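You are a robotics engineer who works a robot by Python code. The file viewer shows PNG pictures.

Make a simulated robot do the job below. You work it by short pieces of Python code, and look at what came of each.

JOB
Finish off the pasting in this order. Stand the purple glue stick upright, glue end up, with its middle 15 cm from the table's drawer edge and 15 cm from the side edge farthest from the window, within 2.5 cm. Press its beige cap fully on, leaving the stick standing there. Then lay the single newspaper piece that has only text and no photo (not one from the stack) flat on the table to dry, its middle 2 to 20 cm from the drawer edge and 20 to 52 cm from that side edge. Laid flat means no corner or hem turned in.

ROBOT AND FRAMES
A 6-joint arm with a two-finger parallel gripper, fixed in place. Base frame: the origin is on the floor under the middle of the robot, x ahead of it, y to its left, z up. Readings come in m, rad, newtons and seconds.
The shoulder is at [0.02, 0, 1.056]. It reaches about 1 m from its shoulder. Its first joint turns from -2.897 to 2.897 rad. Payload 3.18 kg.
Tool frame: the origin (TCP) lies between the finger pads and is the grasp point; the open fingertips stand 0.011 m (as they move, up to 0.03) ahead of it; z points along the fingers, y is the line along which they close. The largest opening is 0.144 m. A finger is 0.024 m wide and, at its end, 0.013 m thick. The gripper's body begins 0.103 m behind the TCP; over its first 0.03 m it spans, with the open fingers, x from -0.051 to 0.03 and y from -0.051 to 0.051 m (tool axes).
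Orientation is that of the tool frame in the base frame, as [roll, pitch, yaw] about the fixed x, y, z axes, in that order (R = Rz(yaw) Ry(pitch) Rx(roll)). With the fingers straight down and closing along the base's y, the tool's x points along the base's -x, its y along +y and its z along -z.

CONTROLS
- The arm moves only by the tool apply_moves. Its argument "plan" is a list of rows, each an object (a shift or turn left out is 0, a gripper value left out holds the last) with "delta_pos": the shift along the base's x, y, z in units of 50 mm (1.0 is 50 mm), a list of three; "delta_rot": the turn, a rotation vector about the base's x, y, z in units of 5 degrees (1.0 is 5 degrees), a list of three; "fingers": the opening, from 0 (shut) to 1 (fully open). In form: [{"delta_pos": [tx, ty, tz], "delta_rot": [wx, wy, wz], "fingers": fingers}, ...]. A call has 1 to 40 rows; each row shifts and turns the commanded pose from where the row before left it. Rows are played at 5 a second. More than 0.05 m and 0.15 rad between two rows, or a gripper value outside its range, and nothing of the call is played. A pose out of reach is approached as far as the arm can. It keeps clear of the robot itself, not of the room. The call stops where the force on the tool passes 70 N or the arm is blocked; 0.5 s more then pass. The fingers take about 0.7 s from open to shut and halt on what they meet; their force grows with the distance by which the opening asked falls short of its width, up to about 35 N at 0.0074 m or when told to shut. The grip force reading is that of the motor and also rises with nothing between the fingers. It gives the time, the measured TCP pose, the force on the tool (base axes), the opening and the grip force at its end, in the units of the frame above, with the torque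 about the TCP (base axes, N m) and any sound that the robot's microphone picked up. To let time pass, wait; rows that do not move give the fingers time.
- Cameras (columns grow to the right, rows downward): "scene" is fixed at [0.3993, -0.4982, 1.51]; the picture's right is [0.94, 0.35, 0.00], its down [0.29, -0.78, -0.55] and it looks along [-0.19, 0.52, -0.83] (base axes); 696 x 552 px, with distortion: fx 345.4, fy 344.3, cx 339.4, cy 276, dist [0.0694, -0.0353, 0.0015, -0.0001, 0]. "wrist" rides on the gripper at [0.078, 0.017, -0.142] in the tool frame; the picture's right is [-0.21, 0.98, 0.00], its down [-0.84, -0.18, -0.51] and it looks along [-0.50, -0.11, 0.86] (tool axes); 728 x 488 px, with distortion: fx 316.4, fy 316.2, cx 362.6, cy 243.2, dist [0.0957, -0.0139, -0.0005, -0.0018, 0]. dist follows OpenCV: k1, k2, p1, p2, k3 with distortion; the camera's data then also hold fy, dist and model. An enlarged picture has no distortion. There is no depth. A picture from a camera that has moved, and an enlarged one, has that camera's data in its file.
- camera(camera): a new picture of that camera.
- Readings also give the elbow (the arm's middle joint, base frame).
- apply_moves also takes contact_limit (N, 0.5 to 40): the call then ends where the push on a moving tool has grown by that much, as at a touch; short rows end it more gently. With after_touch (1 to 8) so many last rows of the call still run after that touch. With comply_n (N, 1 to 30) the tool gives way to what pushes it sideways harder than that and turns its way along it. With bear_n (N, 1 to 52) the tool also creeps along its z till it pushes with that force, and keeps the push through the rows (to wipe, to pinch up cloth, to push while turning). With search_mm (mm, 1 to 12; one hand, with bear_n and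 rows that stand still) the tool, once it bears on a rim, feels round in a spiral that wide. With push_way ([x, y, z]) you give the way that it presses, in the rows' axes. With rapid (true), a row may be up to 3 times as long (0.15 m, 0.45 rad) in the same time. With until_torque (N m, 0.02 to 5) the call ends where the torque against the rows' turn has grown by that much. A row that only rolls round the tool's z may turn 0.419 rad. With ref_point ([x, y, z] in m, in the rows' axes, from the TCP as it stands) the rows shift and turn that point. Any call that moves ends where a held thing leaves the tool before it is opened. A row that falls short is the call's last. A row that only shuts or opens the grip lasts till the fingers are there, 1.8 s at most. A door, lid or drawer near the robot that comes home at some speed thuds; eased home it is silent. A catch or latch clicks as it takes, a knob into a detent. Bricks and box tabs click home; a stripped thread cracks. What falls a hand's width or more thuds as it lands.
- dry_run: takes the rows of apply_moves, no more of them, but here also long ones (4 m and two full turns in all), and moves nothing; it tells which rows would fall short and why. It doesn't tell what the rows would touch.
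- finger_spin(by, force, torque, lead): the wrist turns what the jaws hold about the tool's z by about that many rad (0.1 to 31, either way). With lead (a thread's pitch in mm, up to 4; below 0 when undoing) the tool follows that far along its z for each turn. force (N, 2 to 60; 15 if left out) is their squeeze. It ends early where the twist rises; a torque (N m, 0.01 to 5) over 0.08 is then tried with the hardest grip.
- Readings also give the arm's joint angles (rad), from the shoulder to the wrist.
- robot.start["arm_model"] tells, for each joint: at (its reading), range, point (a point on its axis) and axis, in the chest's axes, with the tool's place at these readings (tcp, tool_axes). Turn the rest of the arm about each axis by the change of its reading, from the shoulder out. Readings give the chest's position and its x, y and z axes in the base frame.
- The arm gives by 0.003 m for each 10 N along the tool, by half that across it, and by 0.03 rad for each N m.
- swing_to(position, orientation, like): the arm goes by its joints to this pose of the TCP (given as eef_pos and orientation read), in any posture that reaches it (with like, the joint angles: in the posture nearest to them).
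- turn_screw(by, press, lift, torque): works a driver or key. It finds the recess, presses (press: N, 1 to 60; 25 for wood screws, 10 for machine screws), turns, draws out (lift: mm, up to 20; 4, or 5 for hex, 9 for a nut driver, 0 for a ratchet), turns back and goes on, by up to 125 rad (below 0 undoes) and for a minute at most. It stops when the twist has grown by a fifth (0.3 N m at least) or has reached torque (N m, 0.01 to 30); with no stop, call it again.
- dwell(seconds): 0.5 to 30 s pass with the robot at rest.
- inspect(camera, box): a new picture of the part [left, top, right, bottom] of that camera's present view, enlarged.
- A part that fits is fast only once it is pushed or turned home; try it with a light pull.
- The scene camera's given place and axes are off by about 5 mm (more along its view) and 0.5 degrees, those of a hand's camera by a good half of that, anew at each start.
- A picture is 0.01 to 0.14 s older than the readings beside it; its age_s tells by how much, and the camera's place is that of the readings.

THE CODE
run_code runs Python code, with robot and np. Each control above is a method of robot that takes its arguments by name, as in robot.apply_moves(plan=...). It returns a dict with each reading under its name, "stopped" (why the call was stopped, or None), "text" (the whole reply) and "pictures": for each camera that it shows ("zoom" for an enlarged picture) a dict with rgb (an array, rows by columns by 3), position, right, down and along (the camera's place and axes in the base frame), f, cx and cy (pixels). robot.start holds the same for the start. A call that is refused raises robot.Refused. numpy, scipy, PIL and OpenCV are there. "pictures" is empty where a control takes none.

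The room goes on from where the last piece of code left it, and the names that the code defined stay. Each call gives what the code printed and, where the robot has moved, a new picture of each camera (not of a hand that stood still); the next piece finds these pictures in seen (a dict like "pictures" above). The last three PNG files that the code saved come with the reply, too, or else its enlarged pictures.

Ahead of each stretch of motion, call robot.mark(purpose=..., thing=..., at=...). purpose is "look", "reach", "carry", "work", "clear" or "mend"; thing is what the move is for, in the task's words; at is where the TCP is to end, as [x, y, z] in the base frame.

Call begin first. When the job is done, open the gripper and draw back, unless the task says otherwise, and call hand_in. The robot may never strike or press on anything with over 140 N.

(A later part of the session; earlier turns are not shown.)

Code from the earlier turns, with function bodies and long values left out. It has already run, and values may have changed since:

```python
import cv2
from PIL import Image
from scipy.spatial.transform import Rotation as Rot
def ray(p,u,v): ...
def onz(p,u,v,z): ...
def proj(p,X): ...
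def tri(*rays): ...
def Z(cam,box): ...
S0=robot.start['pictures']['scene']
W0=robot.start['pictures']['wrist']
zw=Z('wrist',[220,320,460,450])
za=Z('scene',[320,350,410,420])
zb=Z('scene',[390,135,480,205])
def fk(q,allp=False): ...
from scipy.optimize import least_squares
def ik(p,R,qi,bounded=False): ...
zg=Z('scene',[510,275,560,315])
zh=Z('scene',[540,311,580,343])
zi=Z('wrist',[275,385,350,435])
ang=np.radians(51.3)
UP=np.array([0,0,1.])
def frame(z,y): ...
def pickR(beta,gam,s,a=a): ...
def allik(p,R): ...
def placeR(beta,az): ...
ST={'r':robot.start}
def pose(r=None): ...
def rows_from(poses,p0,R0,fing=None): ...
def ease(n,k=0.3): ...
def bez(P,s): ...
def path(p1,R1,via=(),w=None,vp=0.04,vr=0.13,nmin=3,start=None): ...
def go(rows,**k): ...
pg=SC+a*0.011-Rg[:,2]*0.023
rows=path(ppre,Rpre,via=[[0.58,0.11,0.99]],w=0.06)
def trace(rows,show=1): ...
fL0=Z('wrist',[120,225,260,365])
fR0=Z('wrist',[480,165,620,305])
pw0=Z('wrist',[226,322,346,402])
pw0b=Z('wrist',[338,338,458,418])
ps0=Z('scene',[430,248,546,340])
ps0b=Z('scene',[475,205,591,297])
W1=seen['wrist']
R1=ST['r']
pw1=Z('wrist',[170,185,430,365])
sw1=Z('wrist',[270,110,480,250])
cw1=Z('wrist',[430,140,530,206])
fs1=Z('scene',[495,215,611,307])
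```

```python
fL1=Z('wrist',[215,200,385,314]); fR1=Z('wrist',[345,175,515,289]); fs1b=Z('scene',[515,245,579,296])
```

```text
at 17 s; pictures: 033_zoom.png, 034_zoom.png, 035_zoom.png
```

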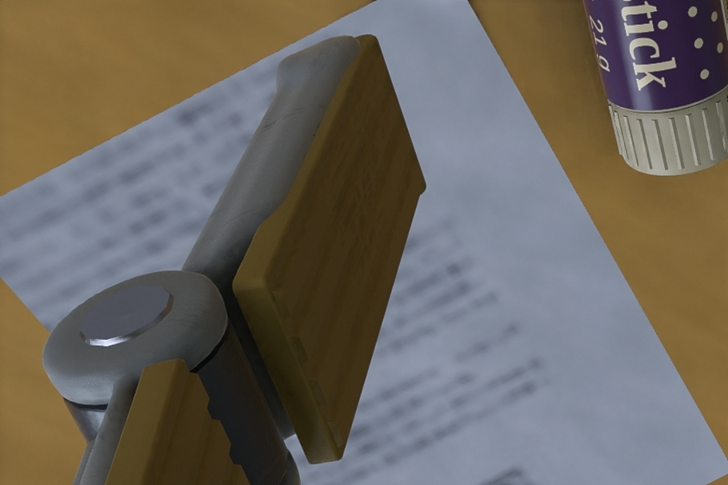

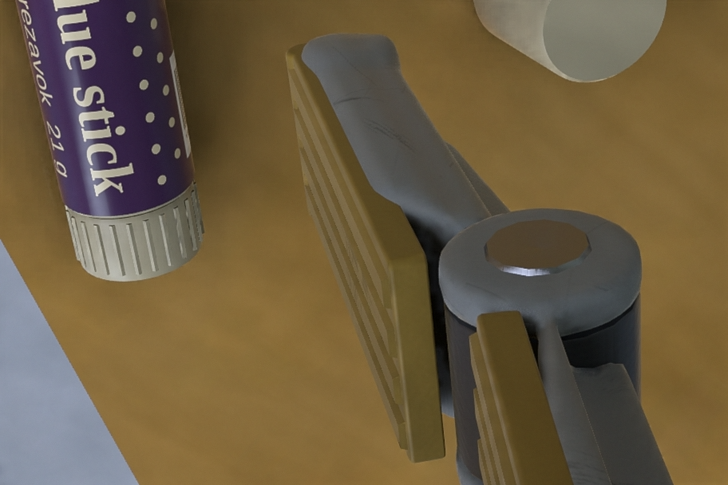

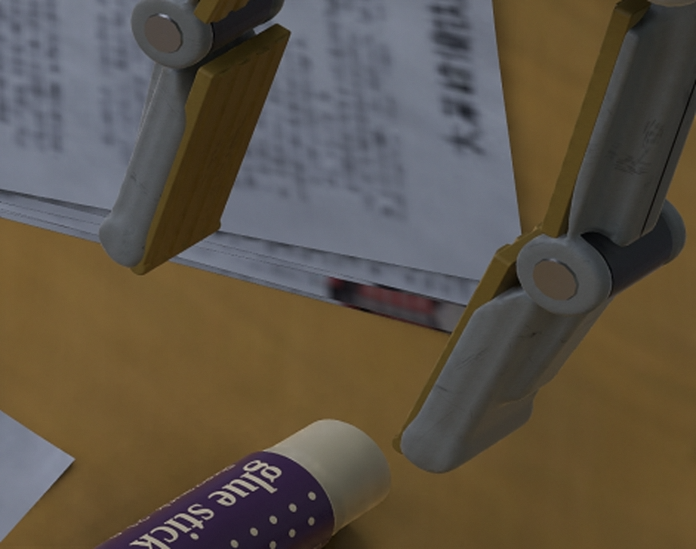

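```python
Image.fromarray(fL0['rgb']).save('a.png');Image.fromarray(fR0['rgb']).save('b.png')
for pic,rr in ((W0,robot.start),(fL0,robot.start),(W1,R1),(fL1,R1)):
    p,R=pose(rr); print(R.T@(pic['position']-p),R.T@pic['along'],R.T@pic['right'])
```

```text
[ 0.0771  0.0139 -0.1433] [-0.4971 -0.1042  0.8614] [-0.2061  0.9785 -0.0006]
[ 0.0771  0.0139 -0.1433] [-0.4971 -0.1043  0.8614] [-0.2061  0.9785 -0.0005]
[ 0.0774  0.0175 -0.142 ] [-0.4954 -0.1066  0.8621] [-0.2096  0.9778  0.0004]
[ 0.0776  0.0174 -0.1422] [-0.4951 -0.1053  0.8625] [-0.2085  0.978  -0.0002]
at 17 s; pictures: a.png, b.png
```

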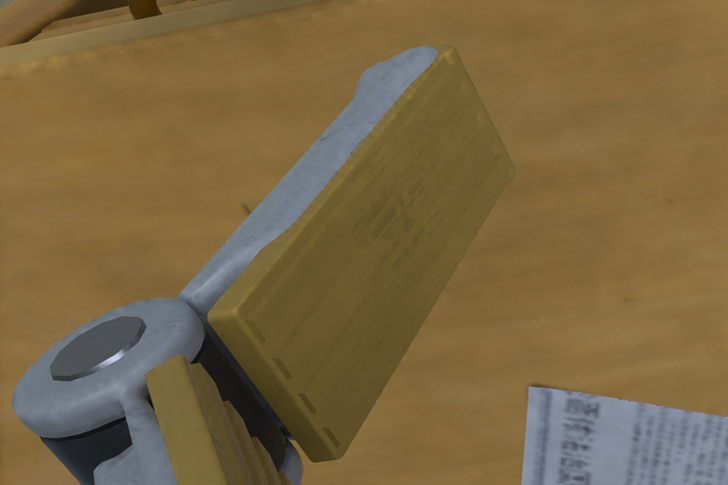

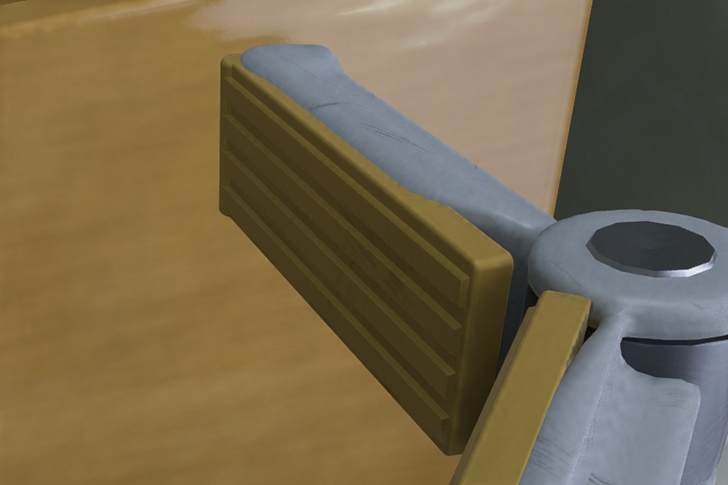

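```python
def camR(p): return np.c_[p['right'],p['down'],p['along']]
def orth(M):
    u,s,v=np.linalg.svd(M);return u@v
pA,RA=pose(robot.start); pB,RB=pose(R1)
Mw0=orth(RA.T@camR(W0)+RB.T@camR(fL1)); cw0=np.array([0.078,0.017,-0.142]); Ms0=orth(camR(S0)); cs0=S0['position'].copy()
def nrm(p,u,v):
    o,d=ray(p,u,v); c=np.linalg.solve(camR(p),d); return c[:2]/c[2]
VIEWS={0:(pA,RA),1:(pB,RB)}
OBS=[('A','s',ps0,137,281),('A',0,pw0,91,88),('A',1,pw1,348,469),
('B','s',ps0,330,92),('B',0,pw0,655,178),('B',1,pw1,97,182),
('C','s',ps0,539,236),('C',0,pw0,582,429),('C',1,pw1,413,17),
('D','s',ps0,351,446),('D',0,pw0,71,348),('D',1,pw1,596,341),
('E','s',ps0b,130,143),('E',0,pw0b,483,46),('F','s',ps0b,135,321),('F',0,pw0b,85,145),('F',1,pw1,52,94),
('K','s',ps0b,73,81),('K',0,zw,656,70)]
FLAT={'A':0.0006,'B':0.0006,'C':0.0006,'D':0.0006,'K':0.0}
FO=[(0,'w',fL0,-1,[(453,45),(517,173),(232,314),(342,459)]),(0,'w',fR0,1,[(221,58),(220,212),(476,264),(447,456)]),
(1,'w',fL1,-1,[(376,35),(427,188),(264,283),(341,460)]),(1,'w',fR1,1,[(286,52),(305,205),(390,262),(412,463)]),
(1,'s',fs1b,-1,[(221,229),(143,275),(291,30),(215,73)]),(1,'s',fs1b,1,[None,(393,445),None,None])]
WID={0:0.144,1:0.06}
def BA(verbose=True,ztab=None):
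    names=sorted({o[0] for o in OBS}); vs=sorted(VIEWS); fv=sorted(WID)
    def un(x):
        d={};d['cw']=cw0+x[0:3];d['Mw']=Rot.from_rotvec(x[3:6]).as_matrix()@Mw0
        d['cs']=cs0+x[6:9];d['Ms']=Rot.from_rotvec(x[9:12]).as_matrix()@Ms0
        d['zt'],d['hw'],d['L'],d['dw']=x[12:16];k=16
        d['tip']=dict(zip(fv,x[k:k+len(fv)]));k+=len(fv)
        d['V']={};d['dv']=x[k:k+6*len(vs)].reshape(-1,6)
        for v in vs:
            d['V'][v]=(VIEWS[v][0]+x[k:k+3],Rot.from_rotvec(x[k+3:k+6]).as_matrix()@VIEWS[v][1]);k+=6
        d['P']=dict(zip(names,x[k:].reshape(-1,3)));return d
    ON=[nrm(o[2],o[3],o[4]) for o in OBS]
    FN=[[None if c is None else nrm(f[2],*c) for c in f[4]] for f in FO]
    def pr(d,v,X):
        if v=='s': c=d['Ms'].T@(X-d['cs'])
        else:
            p,R=d['V'][v]; c=d['Mw'].T@(R.T@(X-p)-d['cw'])
        return c[:2]/c[2]
    def f(x):
        d=un(x);r=[x[0:3]/0.003,x[3:6]/0.005,x[6:9]/0.006,x[9:12]/0.008,(d['dv'][:,:3]/0.0005).ravel(),(d['dv'][:,3:]/0.002).ravel(),[(d['tip'][0]-0.011)/0.0007,d['dw']/0.001]]
        if ztab: r.append([(d['zt']-ztab)/0.0005])
        for o,n in zip(OBS,ON): r.append((pr(d,o[1],d['P'][o[0]])-n)*o[2]['f']/1.2)
        for n,h in FLAT.items(): r.append([(d['P'][n][2]-d['zt']-h)/0.0004])
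        for fo,ns in zip(FO,FN):
            v=fo[0];p,R=d['V'][v]
            for n,(sx,b) in zip(ns,[(1,0),(-1,0),(1,1),(-1,1)]):
                if n is None: continue
                X=p+R@np.array([sx*d['hw'],fo[3]*(WID[v]/2+d['dw']),d['tip'][v]-b*d['L']])
                r.append((pr(d,v if fo[1]=='w' else 's',X)-n)*fo[2]['f']/3)
        return np.concatenate(r)
    P0=[]
    for n in names:
        o=[o for o in OBS if o[0]==n][0];P0.append(onz(o[2],o[3],o[4],0.787))
    x0=np.r_[np.zeros(12),0.787,0.012,0.04,0,[0.02]*len(fv),np.zeros(6*len(vs)),np.ravel(P0)]
    s=least_squares(f,x0,x_scale=0.001);d=un(s.x);sd=np.sqrt(np.diag(np.linalg.inv(s.jac.T@s.jac)))
    if verbose:
        print('cost',2*s.cost,len(s.fun)-len(x0),'max',np.abs(s.fun).max(),np.abs(s.fun).argmax());print(s.x[:16]);print(sd[:16]);print(d['tip']);print(d['dv']);print(d['P'])
    return d
CAL=BA()
```

```text
cost 158.69676937354552 60 max 3.7977459816432617 95
[-0.002  -0.0002  0.0055 -0.0037  0.0069  0.0024  0.0075 -0.0073  0.0109  0.0003  0.0007 -0.0014  0.7787  0.0117  0.0583  0.0013]
[0.0003 0.0003 0.0009 0.0016 0.0022 0.0015 0.0033 0.0025 0.0034 0.0032 0.0036 0.0029 0.0011 0.0001 0.0004 0.0002]
{0: np.float64(0.010740689187346808), 1: np.float64(0.0295383229787542)}
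[[ 0.0001 -0.0001  0.0003 -0.0015 -0.0029  0.0002]
 [-0.0002  0.0001 -0.0003 -0.0005 -0.0011 -0.0009]]
{'A': array([ 0.5127, -0.0008,  0.7798]), 'B': array([0.5747, 0.1261, 0.7789]), 'C': array([0.6675, 0.0806, 0.7793]), 'D': array([ 0.6053, -0.0459,  0.7789]), 'E': array([0.5846, 0.2541, 0.7823]), 'F': array([0.5971, 0.1483, 0.7842]), 'K': array([0.5551, 0.287 , 0.7791])}
at 17 s; pictures: none, as the robot has not moved
```

```python
for n in 'ABCD':
    o=[o for o in OBS if o[0]==n and o[1]!='s'];print(tri(*[ray(*x[2:]) for x in o]))
def cal(pic,v):
    q=dict(pic)
    if isinstance(v,str): c,M=CAL['cs'],CAL['Ms']
    else:
        p,R=CAL['V'][v] if isinstance(v,int) else v
        c=p+R@CAL['cw'];M=R@CAL['Mw']
    q['position']=c;q['right'],q['down'],q['along']=M.T;return q
def circ(c,ax,r,n=72):
    ax=ax/np.linalg.norm(ax);u=np.cross(ax,[0.3,0.5,0.81]);u/=np.linalg.norm(u);v=np.cross(ax,u)
    t=np.linspace(0,2*np.pi,n);return c+r*(np.outer(np.cos(t),u)+np.outer(np.sin(t),v))
def overlay(pic,curves,name):
    im=np.ascontiguousarray(pic['rgb']).copy()
    for c in curves:
        pts=np.array([proj(pic,X) for X in c]);cv2.polylines(im,[np.int32(pts*16)],False,(0,255,0),1,cv2.LINE_AA,4)
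    Image.fromarray(im).save(name)
def d_sil(pic,uv,c,ax,r):
    o,d=ray(pic,*uv);n=np.cross(d,ax);return abs((o-c)@n)/np.linalg.norm(n)-r
def d_circ(pic,uv,c,ax,r):
    o,d=ray(pic,*uv);C=circ(c,ax,r,721);return np.linalg.norm(np.cross(C-o,d),axis=1).min()
sw=cal(sw1,1);sg=cal(zg,'s');si=cal(zi,0)
def stickres(x):
    c=x[:3];ax=np.array([np.cos(x[3]),np.sin(x[3]),x[4]]);rb,rn,Lb,L=x[5:9];r=[]
    r+=[d_sil(sw,q,c,ax,rb) for q in [(256,175),(306,390),(375,145),(413,368)]]
    r+=[d_sil(sw,q,c,ax,rn) for q in [(239,68),(350,42)]]
    r+=[d_circ(sw,q,c+ax*L,ax,rn) for q in [(238,59),(290,38),(325,32),(348,38),(295,56)]]
    r+=[d_circ(sw,q,c+ax*Lb,ax,rb) for q in [(280,171),(320,166),(355,153)]]
    r+=[d_circ(sw,q,c,ax,rb) for q in [(355,453),(400,442)]]
    r+=[d_sil(sg,q,c,ax,rb) for q in [(190,286),(380,171),(290,401),(485,273)]]
    r+=[d_circ(sg,q,c,ax,rb) for q in [(103,360),(125,420),(185,453),(219,415),(195,358),(135,330)]]
    r+=[d_circ(sg,q,c+ax*L,ax,rn) for q in [(490,124),(535,146),(561,195)]]
    r+=[d_sil(si,q,c,ax,rb)*0.5 for q in [(250,130),(510,207),(205,287),(470,359)]]
    return np.array(r)*1000
s=least_squares(stickres,[0.667,0.028,0.792,ang,0,0.0128,0.0115,0.064,0.086],x_scale=[.001]*3+[.01,.01]+[.001]*4,diff_step=None)
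print(s.x,s.fun.round(2));SX=s.x
c=SX[:3];ax=np.array([np.cos(SX[3]),np.sin(SX[3]),SX[4]])
cv=[circ(c,ax,SX[5]),circ(c+ax*SX[7],ax,SX[5]),circ(c+ax*SX[8],ax,SX[6])]
overlay(sw,cv,'a.png');overlay(sg,cv,'b.png')
cw=cal(cw1,1);ch=cal(zh,'s')
def capres(x):
    c=x[:3];rb,rt,H=x[3:];r=[]
    r+=[d_circ(cw,q,c+UP*H,UP,rt) for q in [(312,300),(350,212),(445,164),(525,245),(480,347),(385,391)]]
    r+=[d_circ(cw,q,c,UP,rb) for q in [(190,235),(215,160),(310,101),(210,298)]]
    r+=[d_circ(ch,q,c+UP*H,UP,rt) for q in [(312,225),(365,178),(450,210),(485,275),(432,327),(350,295)]]
    r+=[d_circ(ch,q,c,UP,rb) for q in [(217,305),(250,372),(330,406)]]
    return np.array(r)*1000
s=least_squares(capres,[0.75,-0.007,0.779,0.013,0.012,0.027],x_scale=0.001);print(s.x,s.fun.round(2));CX=s.x
overlay(cw,[circ(CX[:3],UP,CX[3]),circ(CX[:3]+UP*CX[5],UP,CX[4])],'c.png')
```

```text
(array([ 0.5128, -0.0005,  0.7899]), [0.0020090893408659253, 0.0020090893408658637])
(array([0.575 , 0.1255, 0.7884]), [0.0018729226977642179, 0.0018729226977642276])
(array([0.6673, 0.0807, 0.7897]), [0.0018520749506189065, 0.0018520749506189102])
(array([ 0.6052, -0.0456,  0.7886]), [0.001889961409365023, 0.001889961409364836])
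[ 0.6672  0.026   0.7909  0.8833 -0.0045  0.0123  0.0111  0.0654  0.086 ] [ 0.12  0.14  0.65  0.33 -0.28  0.47  0.21  0.22  0.3   0.34  0.24  0.04  0.12  0.09  0.08  0.14  0.18  0.3   0.17 -0.97  0.46  0.01  0.36  0.47
  0.24  0.4   0.1   0.11  0.55  0.35  0.43 -0.07 -0.35]
[ 0.753  -0.0094  0.7785  0.0125  0.0119  0.0264] [0.12 0.05 0.15 0.2  0.13 0.03 0.26 0.14 0.25 0.06 0.19 0.09 0.06 0.23 0.05 0.11 0.17 0.19 0.16]
at 17 s; pictures: a.png, b.png, c.png
```

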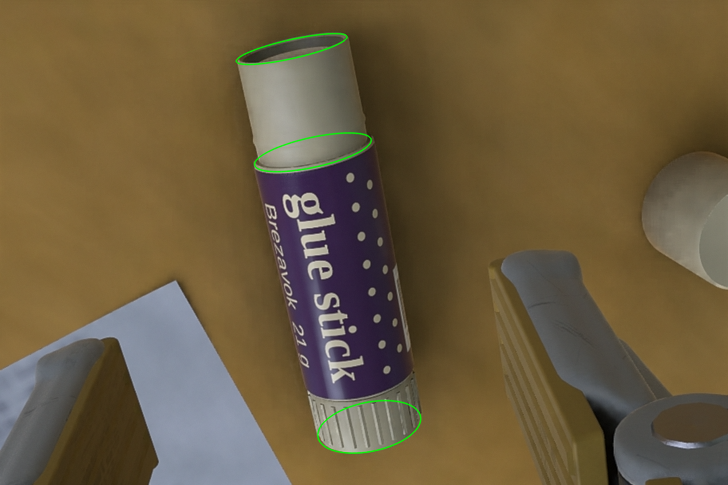

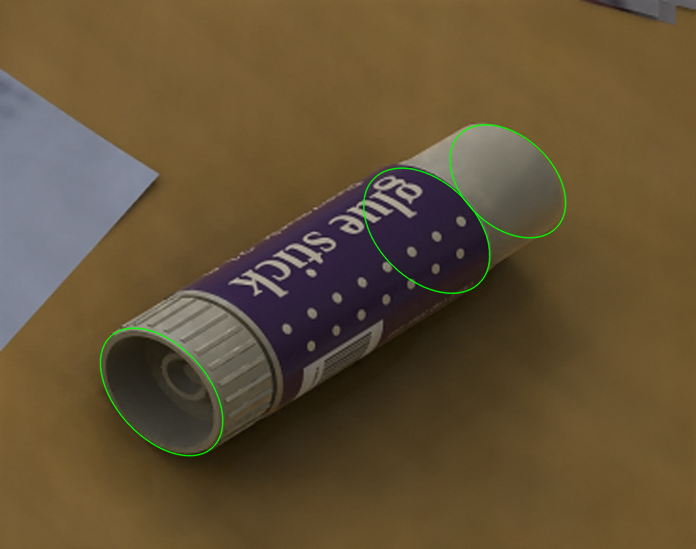

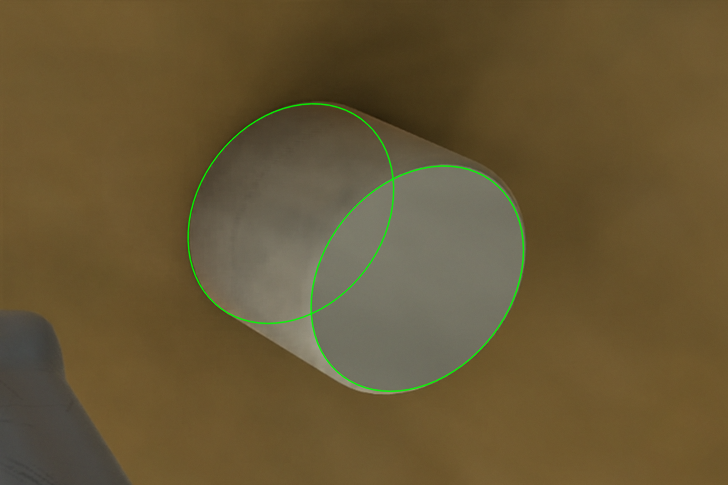

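```python
ZT=0.7787
a=np.array([np.cos(SX[3]),np.sin(SX[3]),0]); GH=0.055
G=SX[:3]+a*GH
for beta,gam in [(2,-9),(2,-10),(3,-10),(3,-11),(3,-12),(4,-11),(4,-12)]:
    R=pickR(beta,gam,-1,a); p=G-R[:,2]*0.025
    print(beta,gam,p,[round(ik(p+d,R,R1['joint angles'])[2],3) for d in (0,-R[:,2]*0.02,np.array([-0.01,0,0.02]))])
print(fk(R1['joint angles'])[0],R1['eef_pos'])
sa=cal(za,'s');sb=cal(zb,'s');s0=cal(S0,'s');w1=cal(W1,1);w0=cal(W0,0)
print('drawer',[onz(sa,*q,ZT-0.002) for q in [(227,0),(140,235)]],[onz(sb,*q,ZT-0.002) for q in [(236,202),(106,548)]],onz(w1,0,450,ZT),onz(w1,150,469,ZT),onz(w0,250,211,ZT))
print('side',[onz(sa,*q,ZT-0.002) for q in [(200,344),(695,527)]],onz(w1,550,381,ZT),onz(w1,720,247,ZT),onz(w0,0,337,ZT),onz(w0,110,438,ZT))
```

```text
2 -9 [0.6996 0.0717 0.8156] [np.float64(0.025), np.float64(-0.003), np.float64(0.024)]
2 -10 [0.6993 0.072  0.8156] [np.float64(0.047), np.float64(0.019), np.float64(0.044)]
3 -10 [0.6995 0.0723 0.8155] [np.float64(0.019), np.float64(-0.009), np.float64(0.018)]
3 -11 [0.6992 0.0726 0.8155] [np.float64(0.04), np.float64(0.012), np.float64(0.038)]
3 -12 [0.6989 0.0728 0.8154] [np.float64(0.06), np.float64(0.033), np.float64(0.057)]
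4 -11 [0.6995 0.0729 0.8154] [np.float64(0.012), np.float64(-0.017), np.float64(0.01)]
4 -12 [0.6992 0.0732 0.8153] [np.float64(0.032), np.float64(0.004), np.float64(0.03)]
[0.6795 0.0759 0.8806] [0.68, 0.0765, 0.8816]
drawer [array([ 0.3237, -0.2204,  0.7767]), array([ 0.3241, -0.2936,  0.7767])] [array([0.3228, 0.4783, 0.7767]), array([0.3231, 0.261 , 0.7767])] [0.3287 0.1629 0.7787] [0.3279 0.0471 0.7787] [0.3234 0.0884 0.7787]
side [array([ 0.3498, -0.3156,  0.7767]), array([ 0.4871, -0.3144,  0.7767])] [ 0.6285 -0.3147  0.7787] [ 0.862  -0.3142  0.7787] [ 0.4357 -0.3078  0.7787] [ 0.6909 -0.3106  0.7787]
at 17 s; pictures: none, as the robot has not moved
```

```python
Rg=pickR(3,-11,-1,a); pg=G-Rg[:,2]*0.025
robot.mark(purpose='reach',thing='purple glue stick',at=pg.tolist())
r=go(path(pg-Rg[:,2]*0.014,Rg,w=0.035,nmin=5))
r=go(path(pg,Rg,nmin=3),contact_limit=3)
```

```text
clock: 18.1
eef_pos: [0.6982, 0.0736, 0.8273]
orientation: [2.952, 0.046, 0.873]
force: [1.2, 0.1, -0.9]
wrist_torque: [0.03, 0.02, 0.02]
width: 0.0355
grasp_force: 0.1
joint angles: [-0.176, 1.004, 0.0, 1.131, -0.22, 0.932, 2.566]
elbow: [0.3657, 0.0621, 1.2357]
joints allow a turn about the tool's z of: [0.349, -5.585]
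chest position: [-0.0003, 0.0004, 1.0563]
chest axes: [[1.0, 0.0, 0.0], [0.0, 1.0, 0.0], [0.0, 0.0, 1.0]]
clock: 19.4
eef_pos: [0.698, 0.0725, 0.8166]
orientation: [2.943, 0.05, 0.873]
force: [0.3, -0.5, -0.6]
wrist_torque: [0.0, 0.02, 0.0]
width: 0.0355
grasp_force: 0.1
joint angles: [-0.18, 1.018, 0.0, 1.138, -0.236, 0.909, 2.581]
elbow: [0.3699, 0.0641, 1.2324]
joints allow a turn about the tool's z of: [0.349, -5.585]
chest position: [-0.0003, 0.0004, 1.0563]
chest axes: [[1.0, 0.0, 0.0], [0.0, 1.0, 0.0], [0.0, 0.0, 1.0]]
at 19 s; pictures: scene, wrist
```

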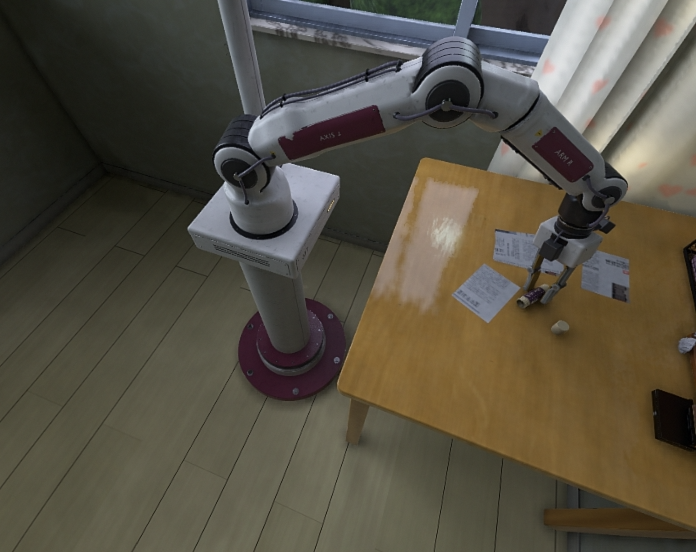

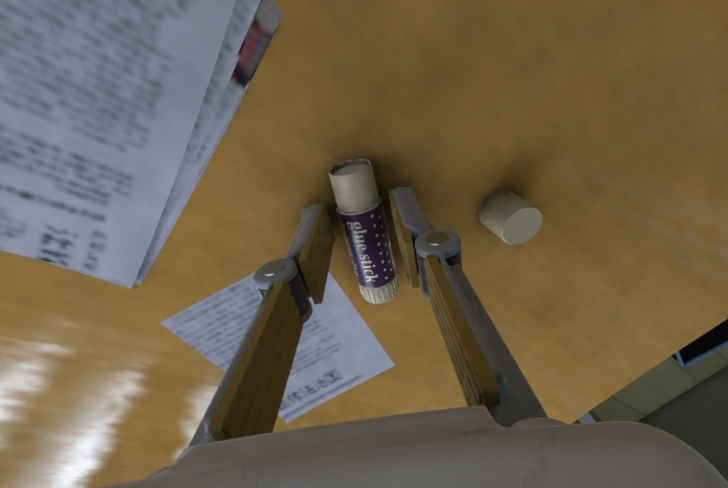

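```python
R2=ST['r'];W2=seen['wrist']
pw2=Z('wrist',[115,240,415,440]); sw2=Z('wrist',[250,150,490,311]); fs2=Z('scene',[505,270,569,321])
p,R=pose(R2); print(R.T@(sw2['position']-p),R.T@sw2['along'],R.T@sw2['right'])
c=robot.camera(camera='wrist');print(c.keys(),c['text'])
Image.fromarray(pw2['rgb']).save('a.png');Image.fromarray(sw2['rgb']).save('b.png');Image.fromarray(fs2['rgb']).save('c.png')
```

```text
[ 0.0775  0.0165 -0.1422] [-0.4976 -0.1073  0.8608] [-0.2104  0.9776  0.0003]
dict_keys(['stopped', 'text', 'taken', 'pictures']) taken
at 23 s; pictures: a.png, b.png, c.png
```

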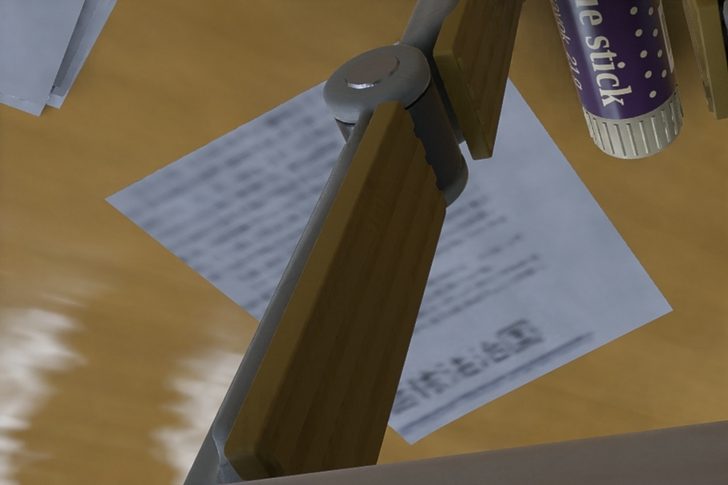

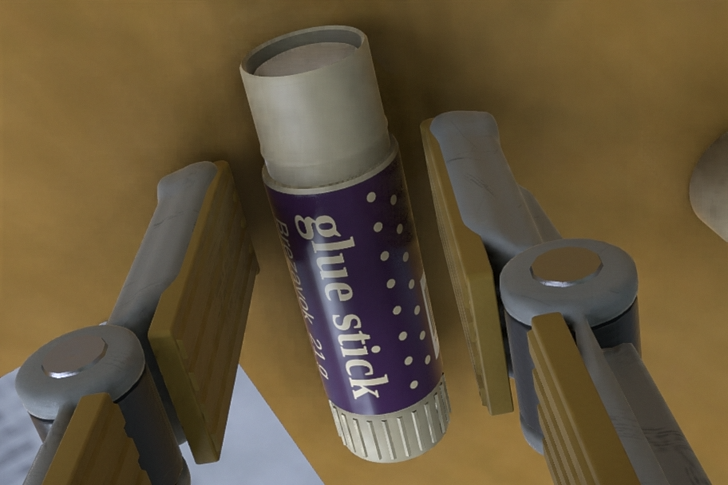

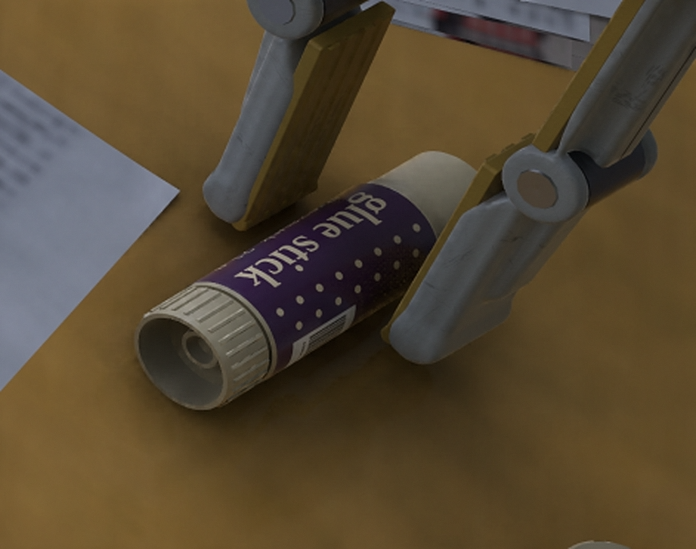

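```python
VIEWS[2]=pose(R2);WID[2]=0.0355
OBS+=[('A',2,pw2,411,444),('B',2,pw2,105,200),('D',2,pw2,673,310),('F',2,pw2,40,116)]
FO+=[(2,'w',sw2,-1,[(227,160),(260,271),(173,338),(219,461)]),(2,'w',sw2,1,[(420,122),None,(471,277),(492,416)]),
(2,'s',fs2,-1,[(318,189),(243,231),(395,8),(323,48)]),(2,'s',fs2,1,[None,(382,337),None,None])]
CAL=BA()
sw=cal(sw1,1);sg=cal(zg,'s');si=cal(zi,0);s2=cal(sw2,2)
def stickres2(x):
    c=x[:3];ax=np.array([np.cos(x[3]),np.sin(x[3]),x[4]]);rb,rn,Lb,L=x[5:9];r=[]
    r+=[d_sil(s2,q,c,ax,rb) for q in [(265,187),(327,396),(401,155),(443,370)]]
    r+=[d_circ(s2,q,c+ax*L,ax,rn) for q in [(240,68),(280,35),(335,25),(367,38),(310,70)]]
    r+=[d_circ(s2,q,c+ax*Lb,ax,rb) for q in [(300,193),(350,182),(388,160)]]
    r+=[d_circ(s2,q,c,ax,rb) for q in [(385,462),(430,447)]]
    return np.r_[stickres(x),np.array(r)*1000]
s=least_squares(stickres2,SX,x_scale=[.001]*3+[.01,.01]+[.001]*4);print(s.x,s.fun.round(2));SX=s.x
p,R=CAL['V'][2];ax=np.array([np.cos(SX[3]),np.sin(SX[3]),SX[4]])
print('base in tool',R.T@(SX[:3]-p),'axis',R.T@ax,'grip',R.T@(SX[:3]+ax*0.055-p))
print('low tip',p+R@np.array([-0.011,-0.029,0.029]))
```

```text
cost 214.2178165642697 91 max 4.219756959601051 109
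[-0.0017 -0.0001  0.0051 -0.0037  0.0064  0.0029  0.0084 -0.0084  0.0122  0.0002  0.0022 -0.001   0.7789  0.0117  0.0584  0.0016]
[0.0003 0.0003 0.0008 0.0015 0.002  0.0014 0.0031 0.0024 0.0032 0.003  0.0032 0.0026 0.001  0.0001 0.0003 0.0001]
{0: np.float64(0.010741498032390004), 1: np.float64(0.029654044967324683), 2: np.float64(0.029883330503043874)}
[[ 0.0001 -0.0002  0.0002 -0.0018 -0.0023  0.0001]
 [-0.0001 -0.0003 -0.0002 -0.0009 -0.0009 -0.0003]
 [-0.      0.0006 -0.0001 -0.0005 -0.0004 -0.0014]]
{'A': array([ 0.5125, -0.0012,  0.7799]), 'B': array([0.5744, 0.1257, 0.7791]), 'C': array([0.6674, 0.0801, 0.7794]), 'D': array([ 0.6052, -0.0465,  0.779 ]), 'E': array([0.5844, 0.2538, 0.7826]), 'F': array([0.597 , 0.1478, 0.7843]), 'K': array([0.5548, 0.2868, 0.7792])}
[ 0.6671  0.0257  0.791   0.8836 -0.      0.0124  0.0111  0.0653  0.0859] [-0.13 -0.12  0.67  0.39 -0.4   0.6   0.05  0.42  0.53  0.37  0.55  0.33  0.17  0.33  0.04  0.18  0.01  0.08  0.1  -1.    0.54  0.02  0.41  0.52
  0.21  0.51  0.08  0.26  0.62  0.25  0.41 -0.09 -0.45  0.57  0.38  0.24 -0.02  0.3   0.2   0.39  0.01  0.09  0.68  0.18  0.03  0.13  0.2 ]
base in tool [-0.0548  0.0011  0.0292] axis [ 0.9987 -0.002  -0.0515] grip [0.0001 0.001  0.0263]
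low tip [0.6725 0.0779 0.783 ]
at 23 s; pictures: none, as the robot has not moved
```

```python
d=R@np.array([0,0.0008,0.0024])
rows=[{'delta_pos':(d/0.05).tolist(),'fingers':0.030/0.144},{'fingers':0.019/0.144},{}]
r=go(rows);R3=r
sw3=Z('wrist',[250,150,490,311]); fs3=Z('scene',[505,270,569,321])
```

```text
clock: 27.7
eef_pos: [0.6992, 0.0733, 0.8145]
orientation: [2.943, 0.05, 0.873]
force: [0.1, 0.0, -0.3]
mean force: [-0.15, -0.54, 0.05]
wrist_torque: [0.0, 0.0, 0.01]
width: 0.0247
grasp_force: 20.4
joint angles: [-0.178, 1.023, 0.0, 1.131, -0.236, 0.909, 2.581]
elbow: [0.3725, 0.0635, 1.2266]
joints allow a turn about the tool's z of: [0.349, -5.585]
chest position: [-0.0003, 0.0004, 1.0563]
chest axes: [[1.0, 0.0, 0.0], [0.0, 1.0, 0.0], [0.0, 0.0, 1.0]]
at 28 s; pictures: scene, wrist, 044_zoom.png, 045_zoom.png
```

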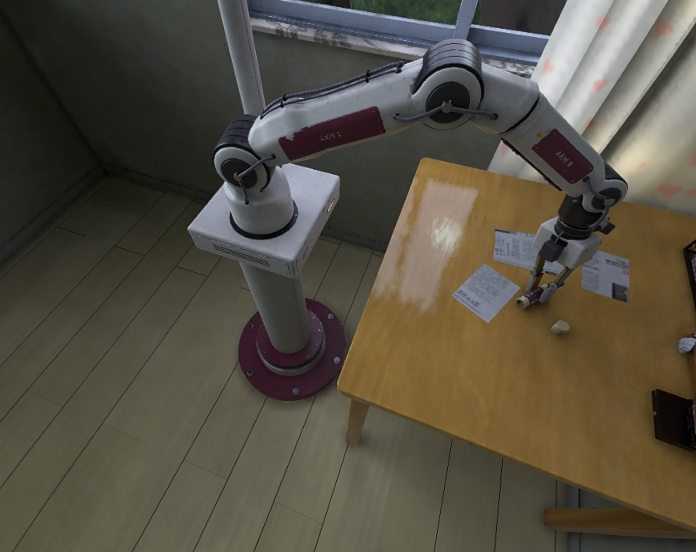

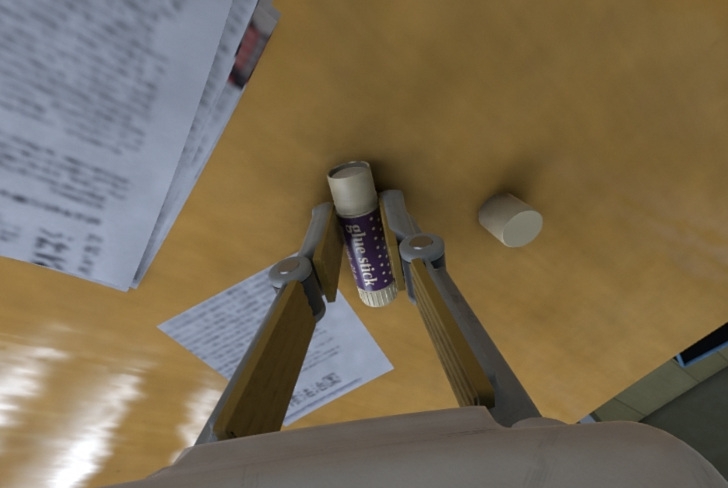

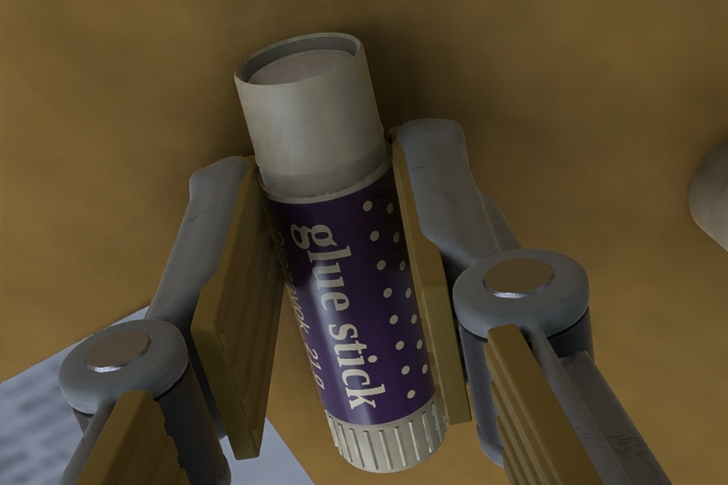

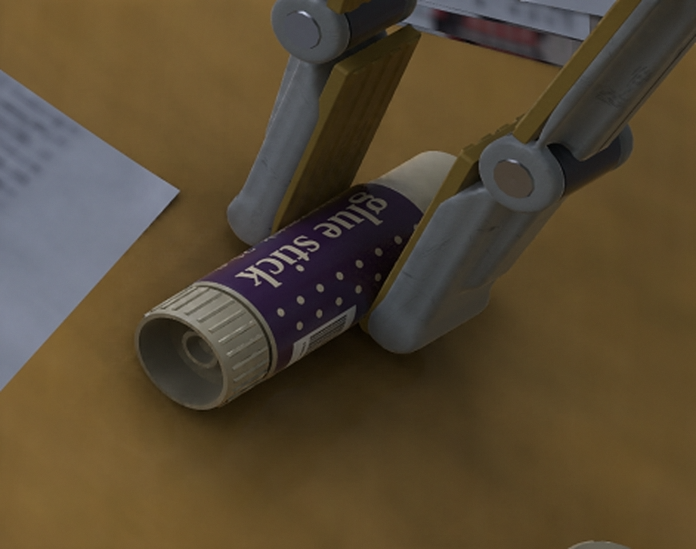

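```python
ZT=0.7789;TG=np.array([0.474,-0.164])
p3,Rr3=pose(R3)
b_t=Rr3.T@(SX[:3]-p3); ax_t=Rr3.T@np.array([np.cos(SX[3]),np.sin(SX[3]),0]); print(b_t,ax_t)
beta=np.degrees(-np.arcsin(ax_t[2])); b_t[1]=0
Rp=placeR(beta,14); pp=np.r_[TG,ZT]-Rp@b_t; print(beta,pp,Rp@ax_t)
ph=pp+UP*0.02
qh=[q for q,m in allik(ph,Rp) if m>0][0];print(qh)
def jpath(p1,R1,q1,via,n,sf=lambda s:s):
    p0,R0=pose(); qs,_,_=ik(p0,R0,ST['r']['joint angles']); q=qs.copy(); out=[];Q=[]
    for s in ease(n,0.22):
        P=bez([p0,*via,p1],s); q[4:]=qs[4:]+(q1[4:]-qs[4:])*sf(s)
        def f(x):
            qq=q.copy();qq[[0,1,3]]=x;return fk(qq)[0]-P
        q[[0,1,3]]=least_squares(f,q[[0,1,3]],method='lm').x
        pp_,RR=fk(q);out.append((pp_,orth(RR)));Q.append(q.copy())
    return rows_from(out,p0,R0),out,Q
rows,out,Q=jpath(ph,Rp,qh,[p3+[-0.02,0,0.11],ph+[0.05,0.03,0.08]],22)
body=np.array([[x,y,z] for x in(-0.051,0.03) for y in(-0.051,0.051) for z in(-0.103,-0.15)])
for r_,(p,R),q in zip(rows,out,Q):
    print(p.round(3),q.round(2),round(np.linalg.norm(r_['delta_pos'])*.05,3),round(np.linalg.norm(r_['delta_rot'])*.0873,3),'stickbase',(p+R@b_t).round(3),'body',(p+body@R.T)[:,2].min().round(3))
print(robot.dry_run(plan=rows)['text'])
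```

```text
[-0.0559  0.0007  0.027 ] [ 0.9987 -0.0006 -0.0511]
2.928727833074522 [ 0.4506 -0.1698  0.8361] [-0.0001  0.0006  1.    ]
[ 0.9348  1.1034  0.      2.3824 -1.1838 -1.6514  2.8233]
[0.699 0.073 0.816] [-0.18  1.01  0.    1.15 -0.24  0.89  2.58] 0.002 0.011 stickbase [0.667 0.026 0.793] body 0.905
[0.697 0.073 0.822] [-0.18  0.98  0.    1.2  -0.26  0.85  2.59] 0.006 0.031 stickbase [0.667 0.025 0.798] body 0.91
[0.695 0.071 0.832] [-0.18  0.93  0.    1.28 -0.29  0.77  2.59] 0.01 0.051 stickbase [0.666 0.023 0.806] body 0.918
[0.689 0.068 0.844] [-0.18  0.87  0.    1.4  -0.33  0.66  2.6 ] 0.014 0.069 stickbase [0.664 0.018 0.816] body 0.925
[0.68  0.06  0.857] [-0.16  0.79  0.    1.54 -0.38  0.52  2.62] 0.018 0.085 stickbase [0.66  0.01  0.828] body 0.931
[0.669 0.049 0.871] [-0.14  0.71  0.    1.68 -0.43  0.38  2.63] 0.021 0.087 stickbase [ 0.652 -0.002  0.839] body 0.937
[0.655 0.035 0.882] [-0.1   0.64  0.    1.81 -0.49  0.23  2.64] 0.022 0.083 stickbase [ 0.642 -0.015  0.847] body 0.94
[0.639 0.019 0.891] [-0.05  0.58  0.    1.93 -0.54  0.08  2.66] 0.024 0.08 stickbase [ 0.631 -0.03   0.854] body 0.941
[0.622 0.002 0.898] [ 0.02  0.53  0.    2.04 -0.6  -0.07  2.67] 0.025 0.078 stickbase [ 0.617 -0.046  0.859] body 0.94
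[ 0.605 -0.017  0.903] [ 0.09  0.5   0.    2.14 -0.65 -0.22  2.69] 0.027 0.079 stickbase [ 0.602 -0.063  0.861] body 0.937
[ 0.586 -0.037  0.907] [ 0.18  0.48  0.    2.23 -0.71 -0.37  2.7 ] 0.027 0.083 stickbase [ 0.585 -0.08   0.862] body 0.932
[ 0.567 -0.057  0.908] [ 0.27  0.47  0.    2.3  -0.76 -0.52  2.72] 0.027 0.089 stickbase [ 0.569 -0.097  0.86 ] body 0.925
[ 0.549 -0.077  0.907] [ 0.37  0.49  0.    2.36 -0.82 -0.67  2.73] 0.027 0.098 stickbase [ 0.551 -0.113  0.857] body 0.916
[ 0.53  -0.096  0.905] [ 0.48  0.52  0.    2.41 -0.87 -0.82  2.74] 0.027 0.109 stickbase [ 0.535 -0.127  0.851] body 0.905
[ 0.513 -0.114  0.9  ] [ 0.58  0.58  0.    2.44 -0.93 -0.97  2.76] 0.026 0.121 stickbase [ 0.519 -0.14   0.844] body 0.893
[ 0.496 -0.131  0.894] [ 0.68  0.66  0.    2.46 -0.99 -1.12  2.77] 0.024 0.135 stickbase [ 0.504 -0.15   0.836] body 0.878
[ 0.481 -0.145  0.886] [ 0.78  0.76  0.    2.46 -1.04 -1.27  2.79] 0.023 0.147 stickbase [ 0.492 -0.158  0.826] body 0.862
[ 0.468 -0.156  0.877] [ 0.85  0.87  0.    2.45 -1.09 -1.4   2.8 ] 0.019 0.146 stickbase [ 0.483 -0.162  0.817] body 0.845
[ 0.46  -0.163  0.868] [ 0.89  0.97  0.    2.43 -1.13 -1.51  2.81] 0.014 0.117 stickbase [ 0.478 -0.164  0.809] body 0.83
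[ 0.454 -0.167  0.862] [ 0.92  1.04  0.    2.41 -1.16 -1.59  2.82] 0.009 0.084 stickbase [ 0.475 -0.164  0.803] body 0.819
[ 0.451 -0.169  0.858] [ 0.93  1.09  0.    2.39 -1.18 -1.64  2.82] 0.005 0.051 stickbase [ 0.474 -0.164  0.8  ] body 0.813
[ 0.451 -0.17   0.856] [ 0.93  1.1   0.    2.38 -1.18 -1.65  2.82] 0.002 0.017 stickbase [ 0.474 -0.164  0.799] body 0.81
every row is in reach
at 31 s; pictures: scene, wrist
```

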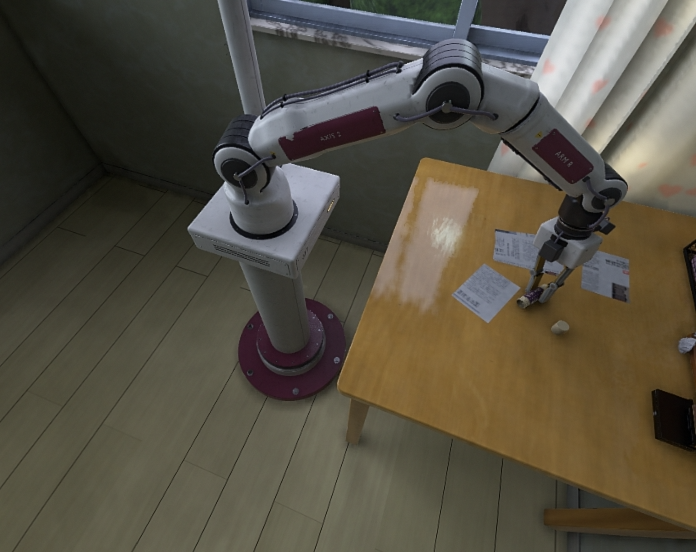

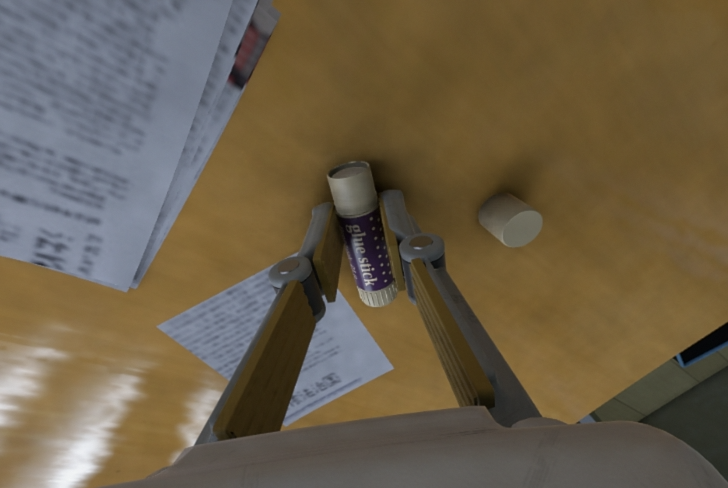

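```python
rows,out,Q=jpath(ph,Rp,qh,[p3+[-0.02,0,0.11],ph+[0.05,0.03,0.08]],24)
robot.mark(purpose='carry',thing='purple glue stick',at=pp.tolist())
r=go(rows);R4=r
```

```text
clock: 36.6
eef_pos: [0.4495, -0.1716, 0.856]
orientation: [3.134, -1.518, 0.255]
force: [0.6, -0.7, 0.1]
wrist_torque: [-0.02, 0.0, -0.01]
width: 0.0247
grasp_force: 20.5
joint angles: [0.939, 1.1, 0.0, 2.381, -1.189, -1.644, 2.827]
elbow: [0.2373, -0.2979, 1.2041]
joints allow a turn about the tool's z of: [0.175, -5.76]
chest position: [-0.0003, 0.0004, 1.0563]
chest axes: [[1.0, 0.0, 0.0], [0.0, 1.0, 0.0], [0.0, 0.0, 1.0]]
at 37 s; pictures: scene, wrist
```

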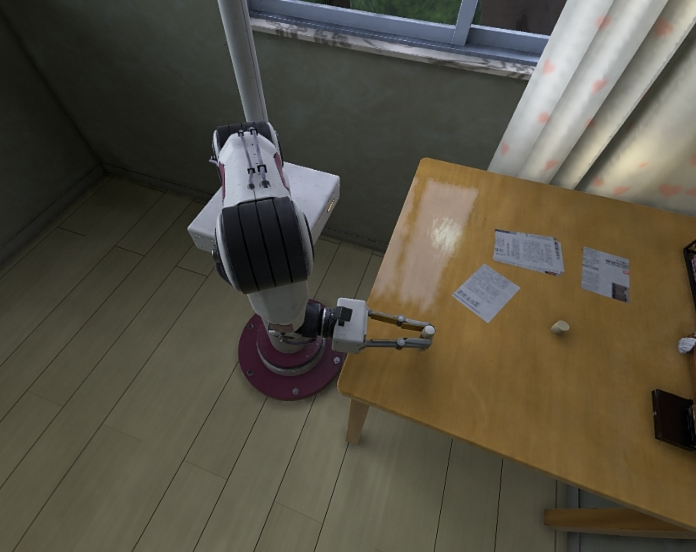

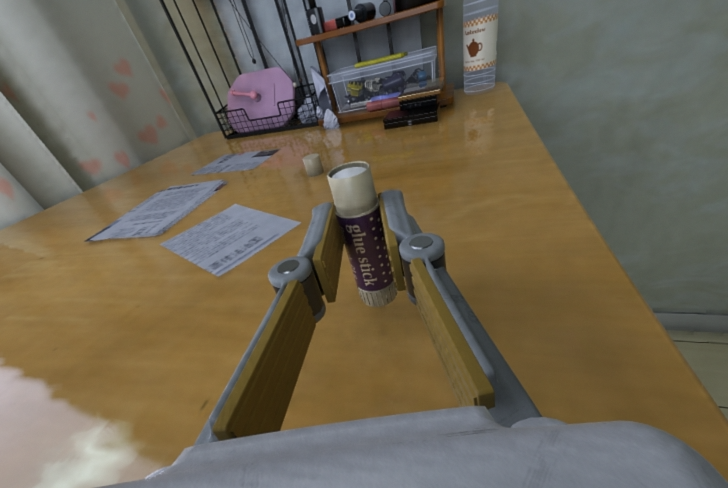

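```python
W4=seen['wrist']
sw4=Z('wrist',[250,150,490,311]); pw4=Z('wrist',[80,130,330,297]); fs4=Z('scene',[385,300,455,356])
p,R=pose(R4); print(R.T@(sw4['position']-p),R.T@sw4['along'],R.T@sw4['right']); print(R@ax_t,p+R@b_t)
```

```text
[ 0.0783  0.0175 -0.1419] [-0.4974 -0.1041  0.8613] [-0.2071  0.9783 -0.0014]
[0.0014 0.0014 1.    ] [ 0.4728 -0.1657  0.7988]
at 40 s; pictures: 051_zoom.png, 052_zoom.png, 053_zoom.png
```

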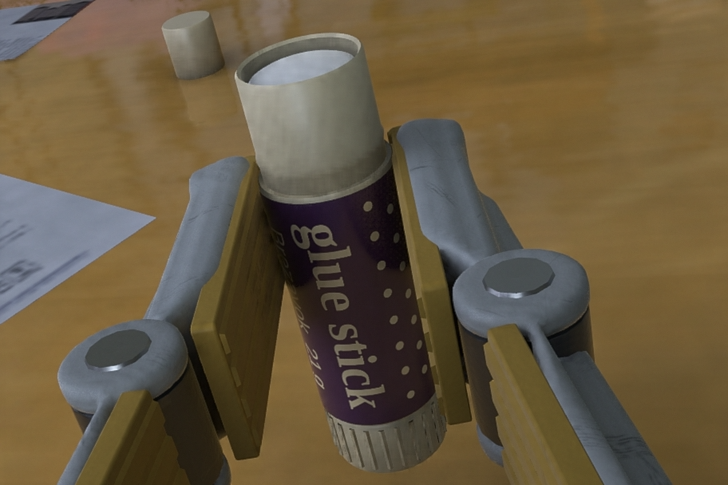

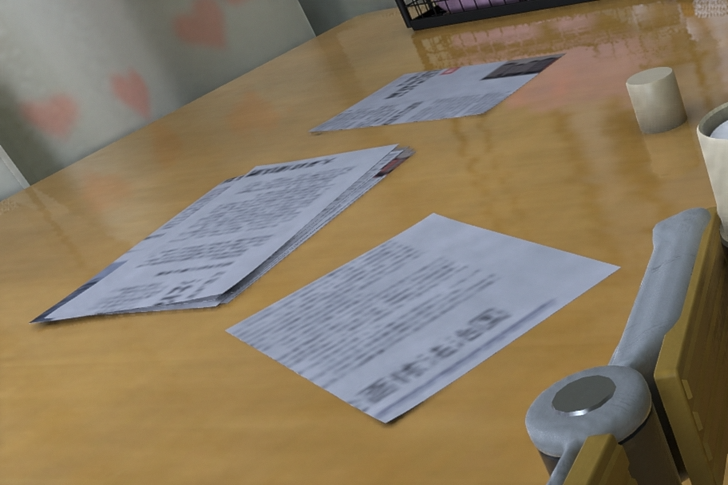

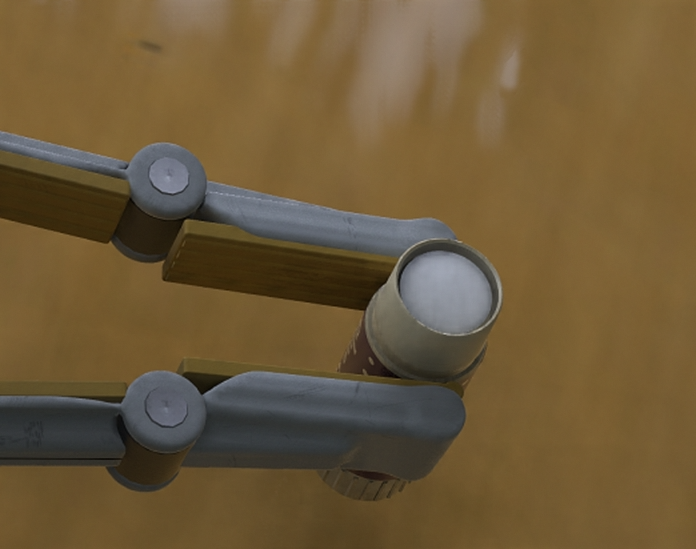

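```python
VIEWS[4]=pose(R4);WID[4]=0.0247
OBS+=[('A',4,pw4,386,423),('B',4,pw4,225,331),('C',4,pw4,433,213),('D',4,pw4,620,267),('E',4,pw4,29,322),('F',4,pw4,221,294)]
FO+=[(4,'w',sw4,-1,[None,None,(215,333),(259,457)]),(4,'w',sw4,1,[(388,131),None,(422,288),(449,426)]),
(4,'s',fs4,-1,[None,None,(181,234),(162,280)]),(4,'s',fs4,1,[None,None,(181,358),None])]
CAL=BA()
p,R=CAL['V'][4];print(R@ax_t,p+R@b_t)
w4=cal(W4,4);print([onz(w4,*q,CAL['zt']) for q in [(727,432),(600,232),(510,87)]])
```

```text
cost 248.02849294447404 118 max 4.125915808467533 127
[-0.0014 -0.0001  0.0053 -0.0037  0.0033  0.0035  0.0056 -0.0081  0.0102  0.002  -0.0002 -0.0036  0.78    0.0117  0.0582  0.0015]
[0.0003 0.0002 0.0007 0.0013 0.0016 0.0012 0.0024 0.0015 0.0029 0.0025 0.0029 0.0017 0.0005 0.0001 0.0003 0.0001]
{0: np.float64(0.010369421586142012), 1: np.float64(0.02915799485127891), 2: np.float64(0.029339973393820187), 4: np.float64(0.0289449234621372)}
[[ 0.0001 -0.0002  0.0001 -0.0009 -0.0017 -0.0003]
 [-0.0001 -0.0002 -0.0002 -0.001  -0.001  -0.0009]
 [-0.      0.0006  0.0001 -0.0006 -0.0002 -0.0019]
 [ 0.     -0.0001 -0.0001 -0.0009  0.0011  0.0012]]
{'A': array([ 0.5125, -0.0009,  0.781 ]), 'B': array([0.5747, 0.1258, 0.7801]), 'C': array([0.6673, 0.0803, 0.7807]), 'D': array([ 0.6049, -0.0462,  0.7801]), 'E': array([0.5851, 0.2537, 0.7835]), 'F': array([0.5974, 0.1477, 0.7851]), 'K': array([0.5555, 0.2867, 0.7803])}
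[0.0024 0.0023 1.    ] [ 0.4728 -0.1659  0.7986]
[array([ 0.4197, -0.3095,  0.78  ]), array([ 0.5587, -0.3126,  0.78  ]), array([ 1.0836, -0.3139,  0.78  ])]
at 40 s; pictures: none, as the robot has not moved
```

```python
def steps(v,ds): 
    v=np.array(v,float);return [{'delta_pos':(v*d/0.05).tolist()} for d in ds]
rows=steps([0,0,-1],[0.005,0.005,0.004,0.002,0.001,0.0008,0.0007,0.0007,0.0007,0.0007])
rows[0]['delta_pos']=[0.001/0.05,0.002/0.05,-0.005/0.05]
r=go(rows,contact_limit=2.5);R5=r
sw5=Z('wrist',[250,150,490,311]); fs5=Z('scene',[385,300,455,356])
```

```text
clock: 44.5
eef_pos: [0.4522, -0.1694, 0.8372]
orientation: [3.113, -1.518, 0.275]
force: [0.7, -0.8, 1.0]
wrist_torque: [0.02, -0.04, 0.0]
width: 0.0247
grasp_force: 20.3
joint angles: [0.932, 1.159, 0.0, 2.347, -1.185, -1.658, 2.803]
elbow: [0.2458, -0.3048, 1.1786]
joints allow a turn about the tool's z of: [0.175, -5.76]
chest position: [-0.0003, 0.0004, 1.0563]
chest axes: [[1.0, 0.0, 0.0], [0.0, 1.0, 0.0], [0.0, 0.0, 1.0]]
stopped in row 10: the force on the tool changed by as much as was asked; the commanded pose now lies on the row's line, as far along as the tool got
at 45 s; pictures: scene, wrist, 055_zoom.png, 056_zoom.png
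```

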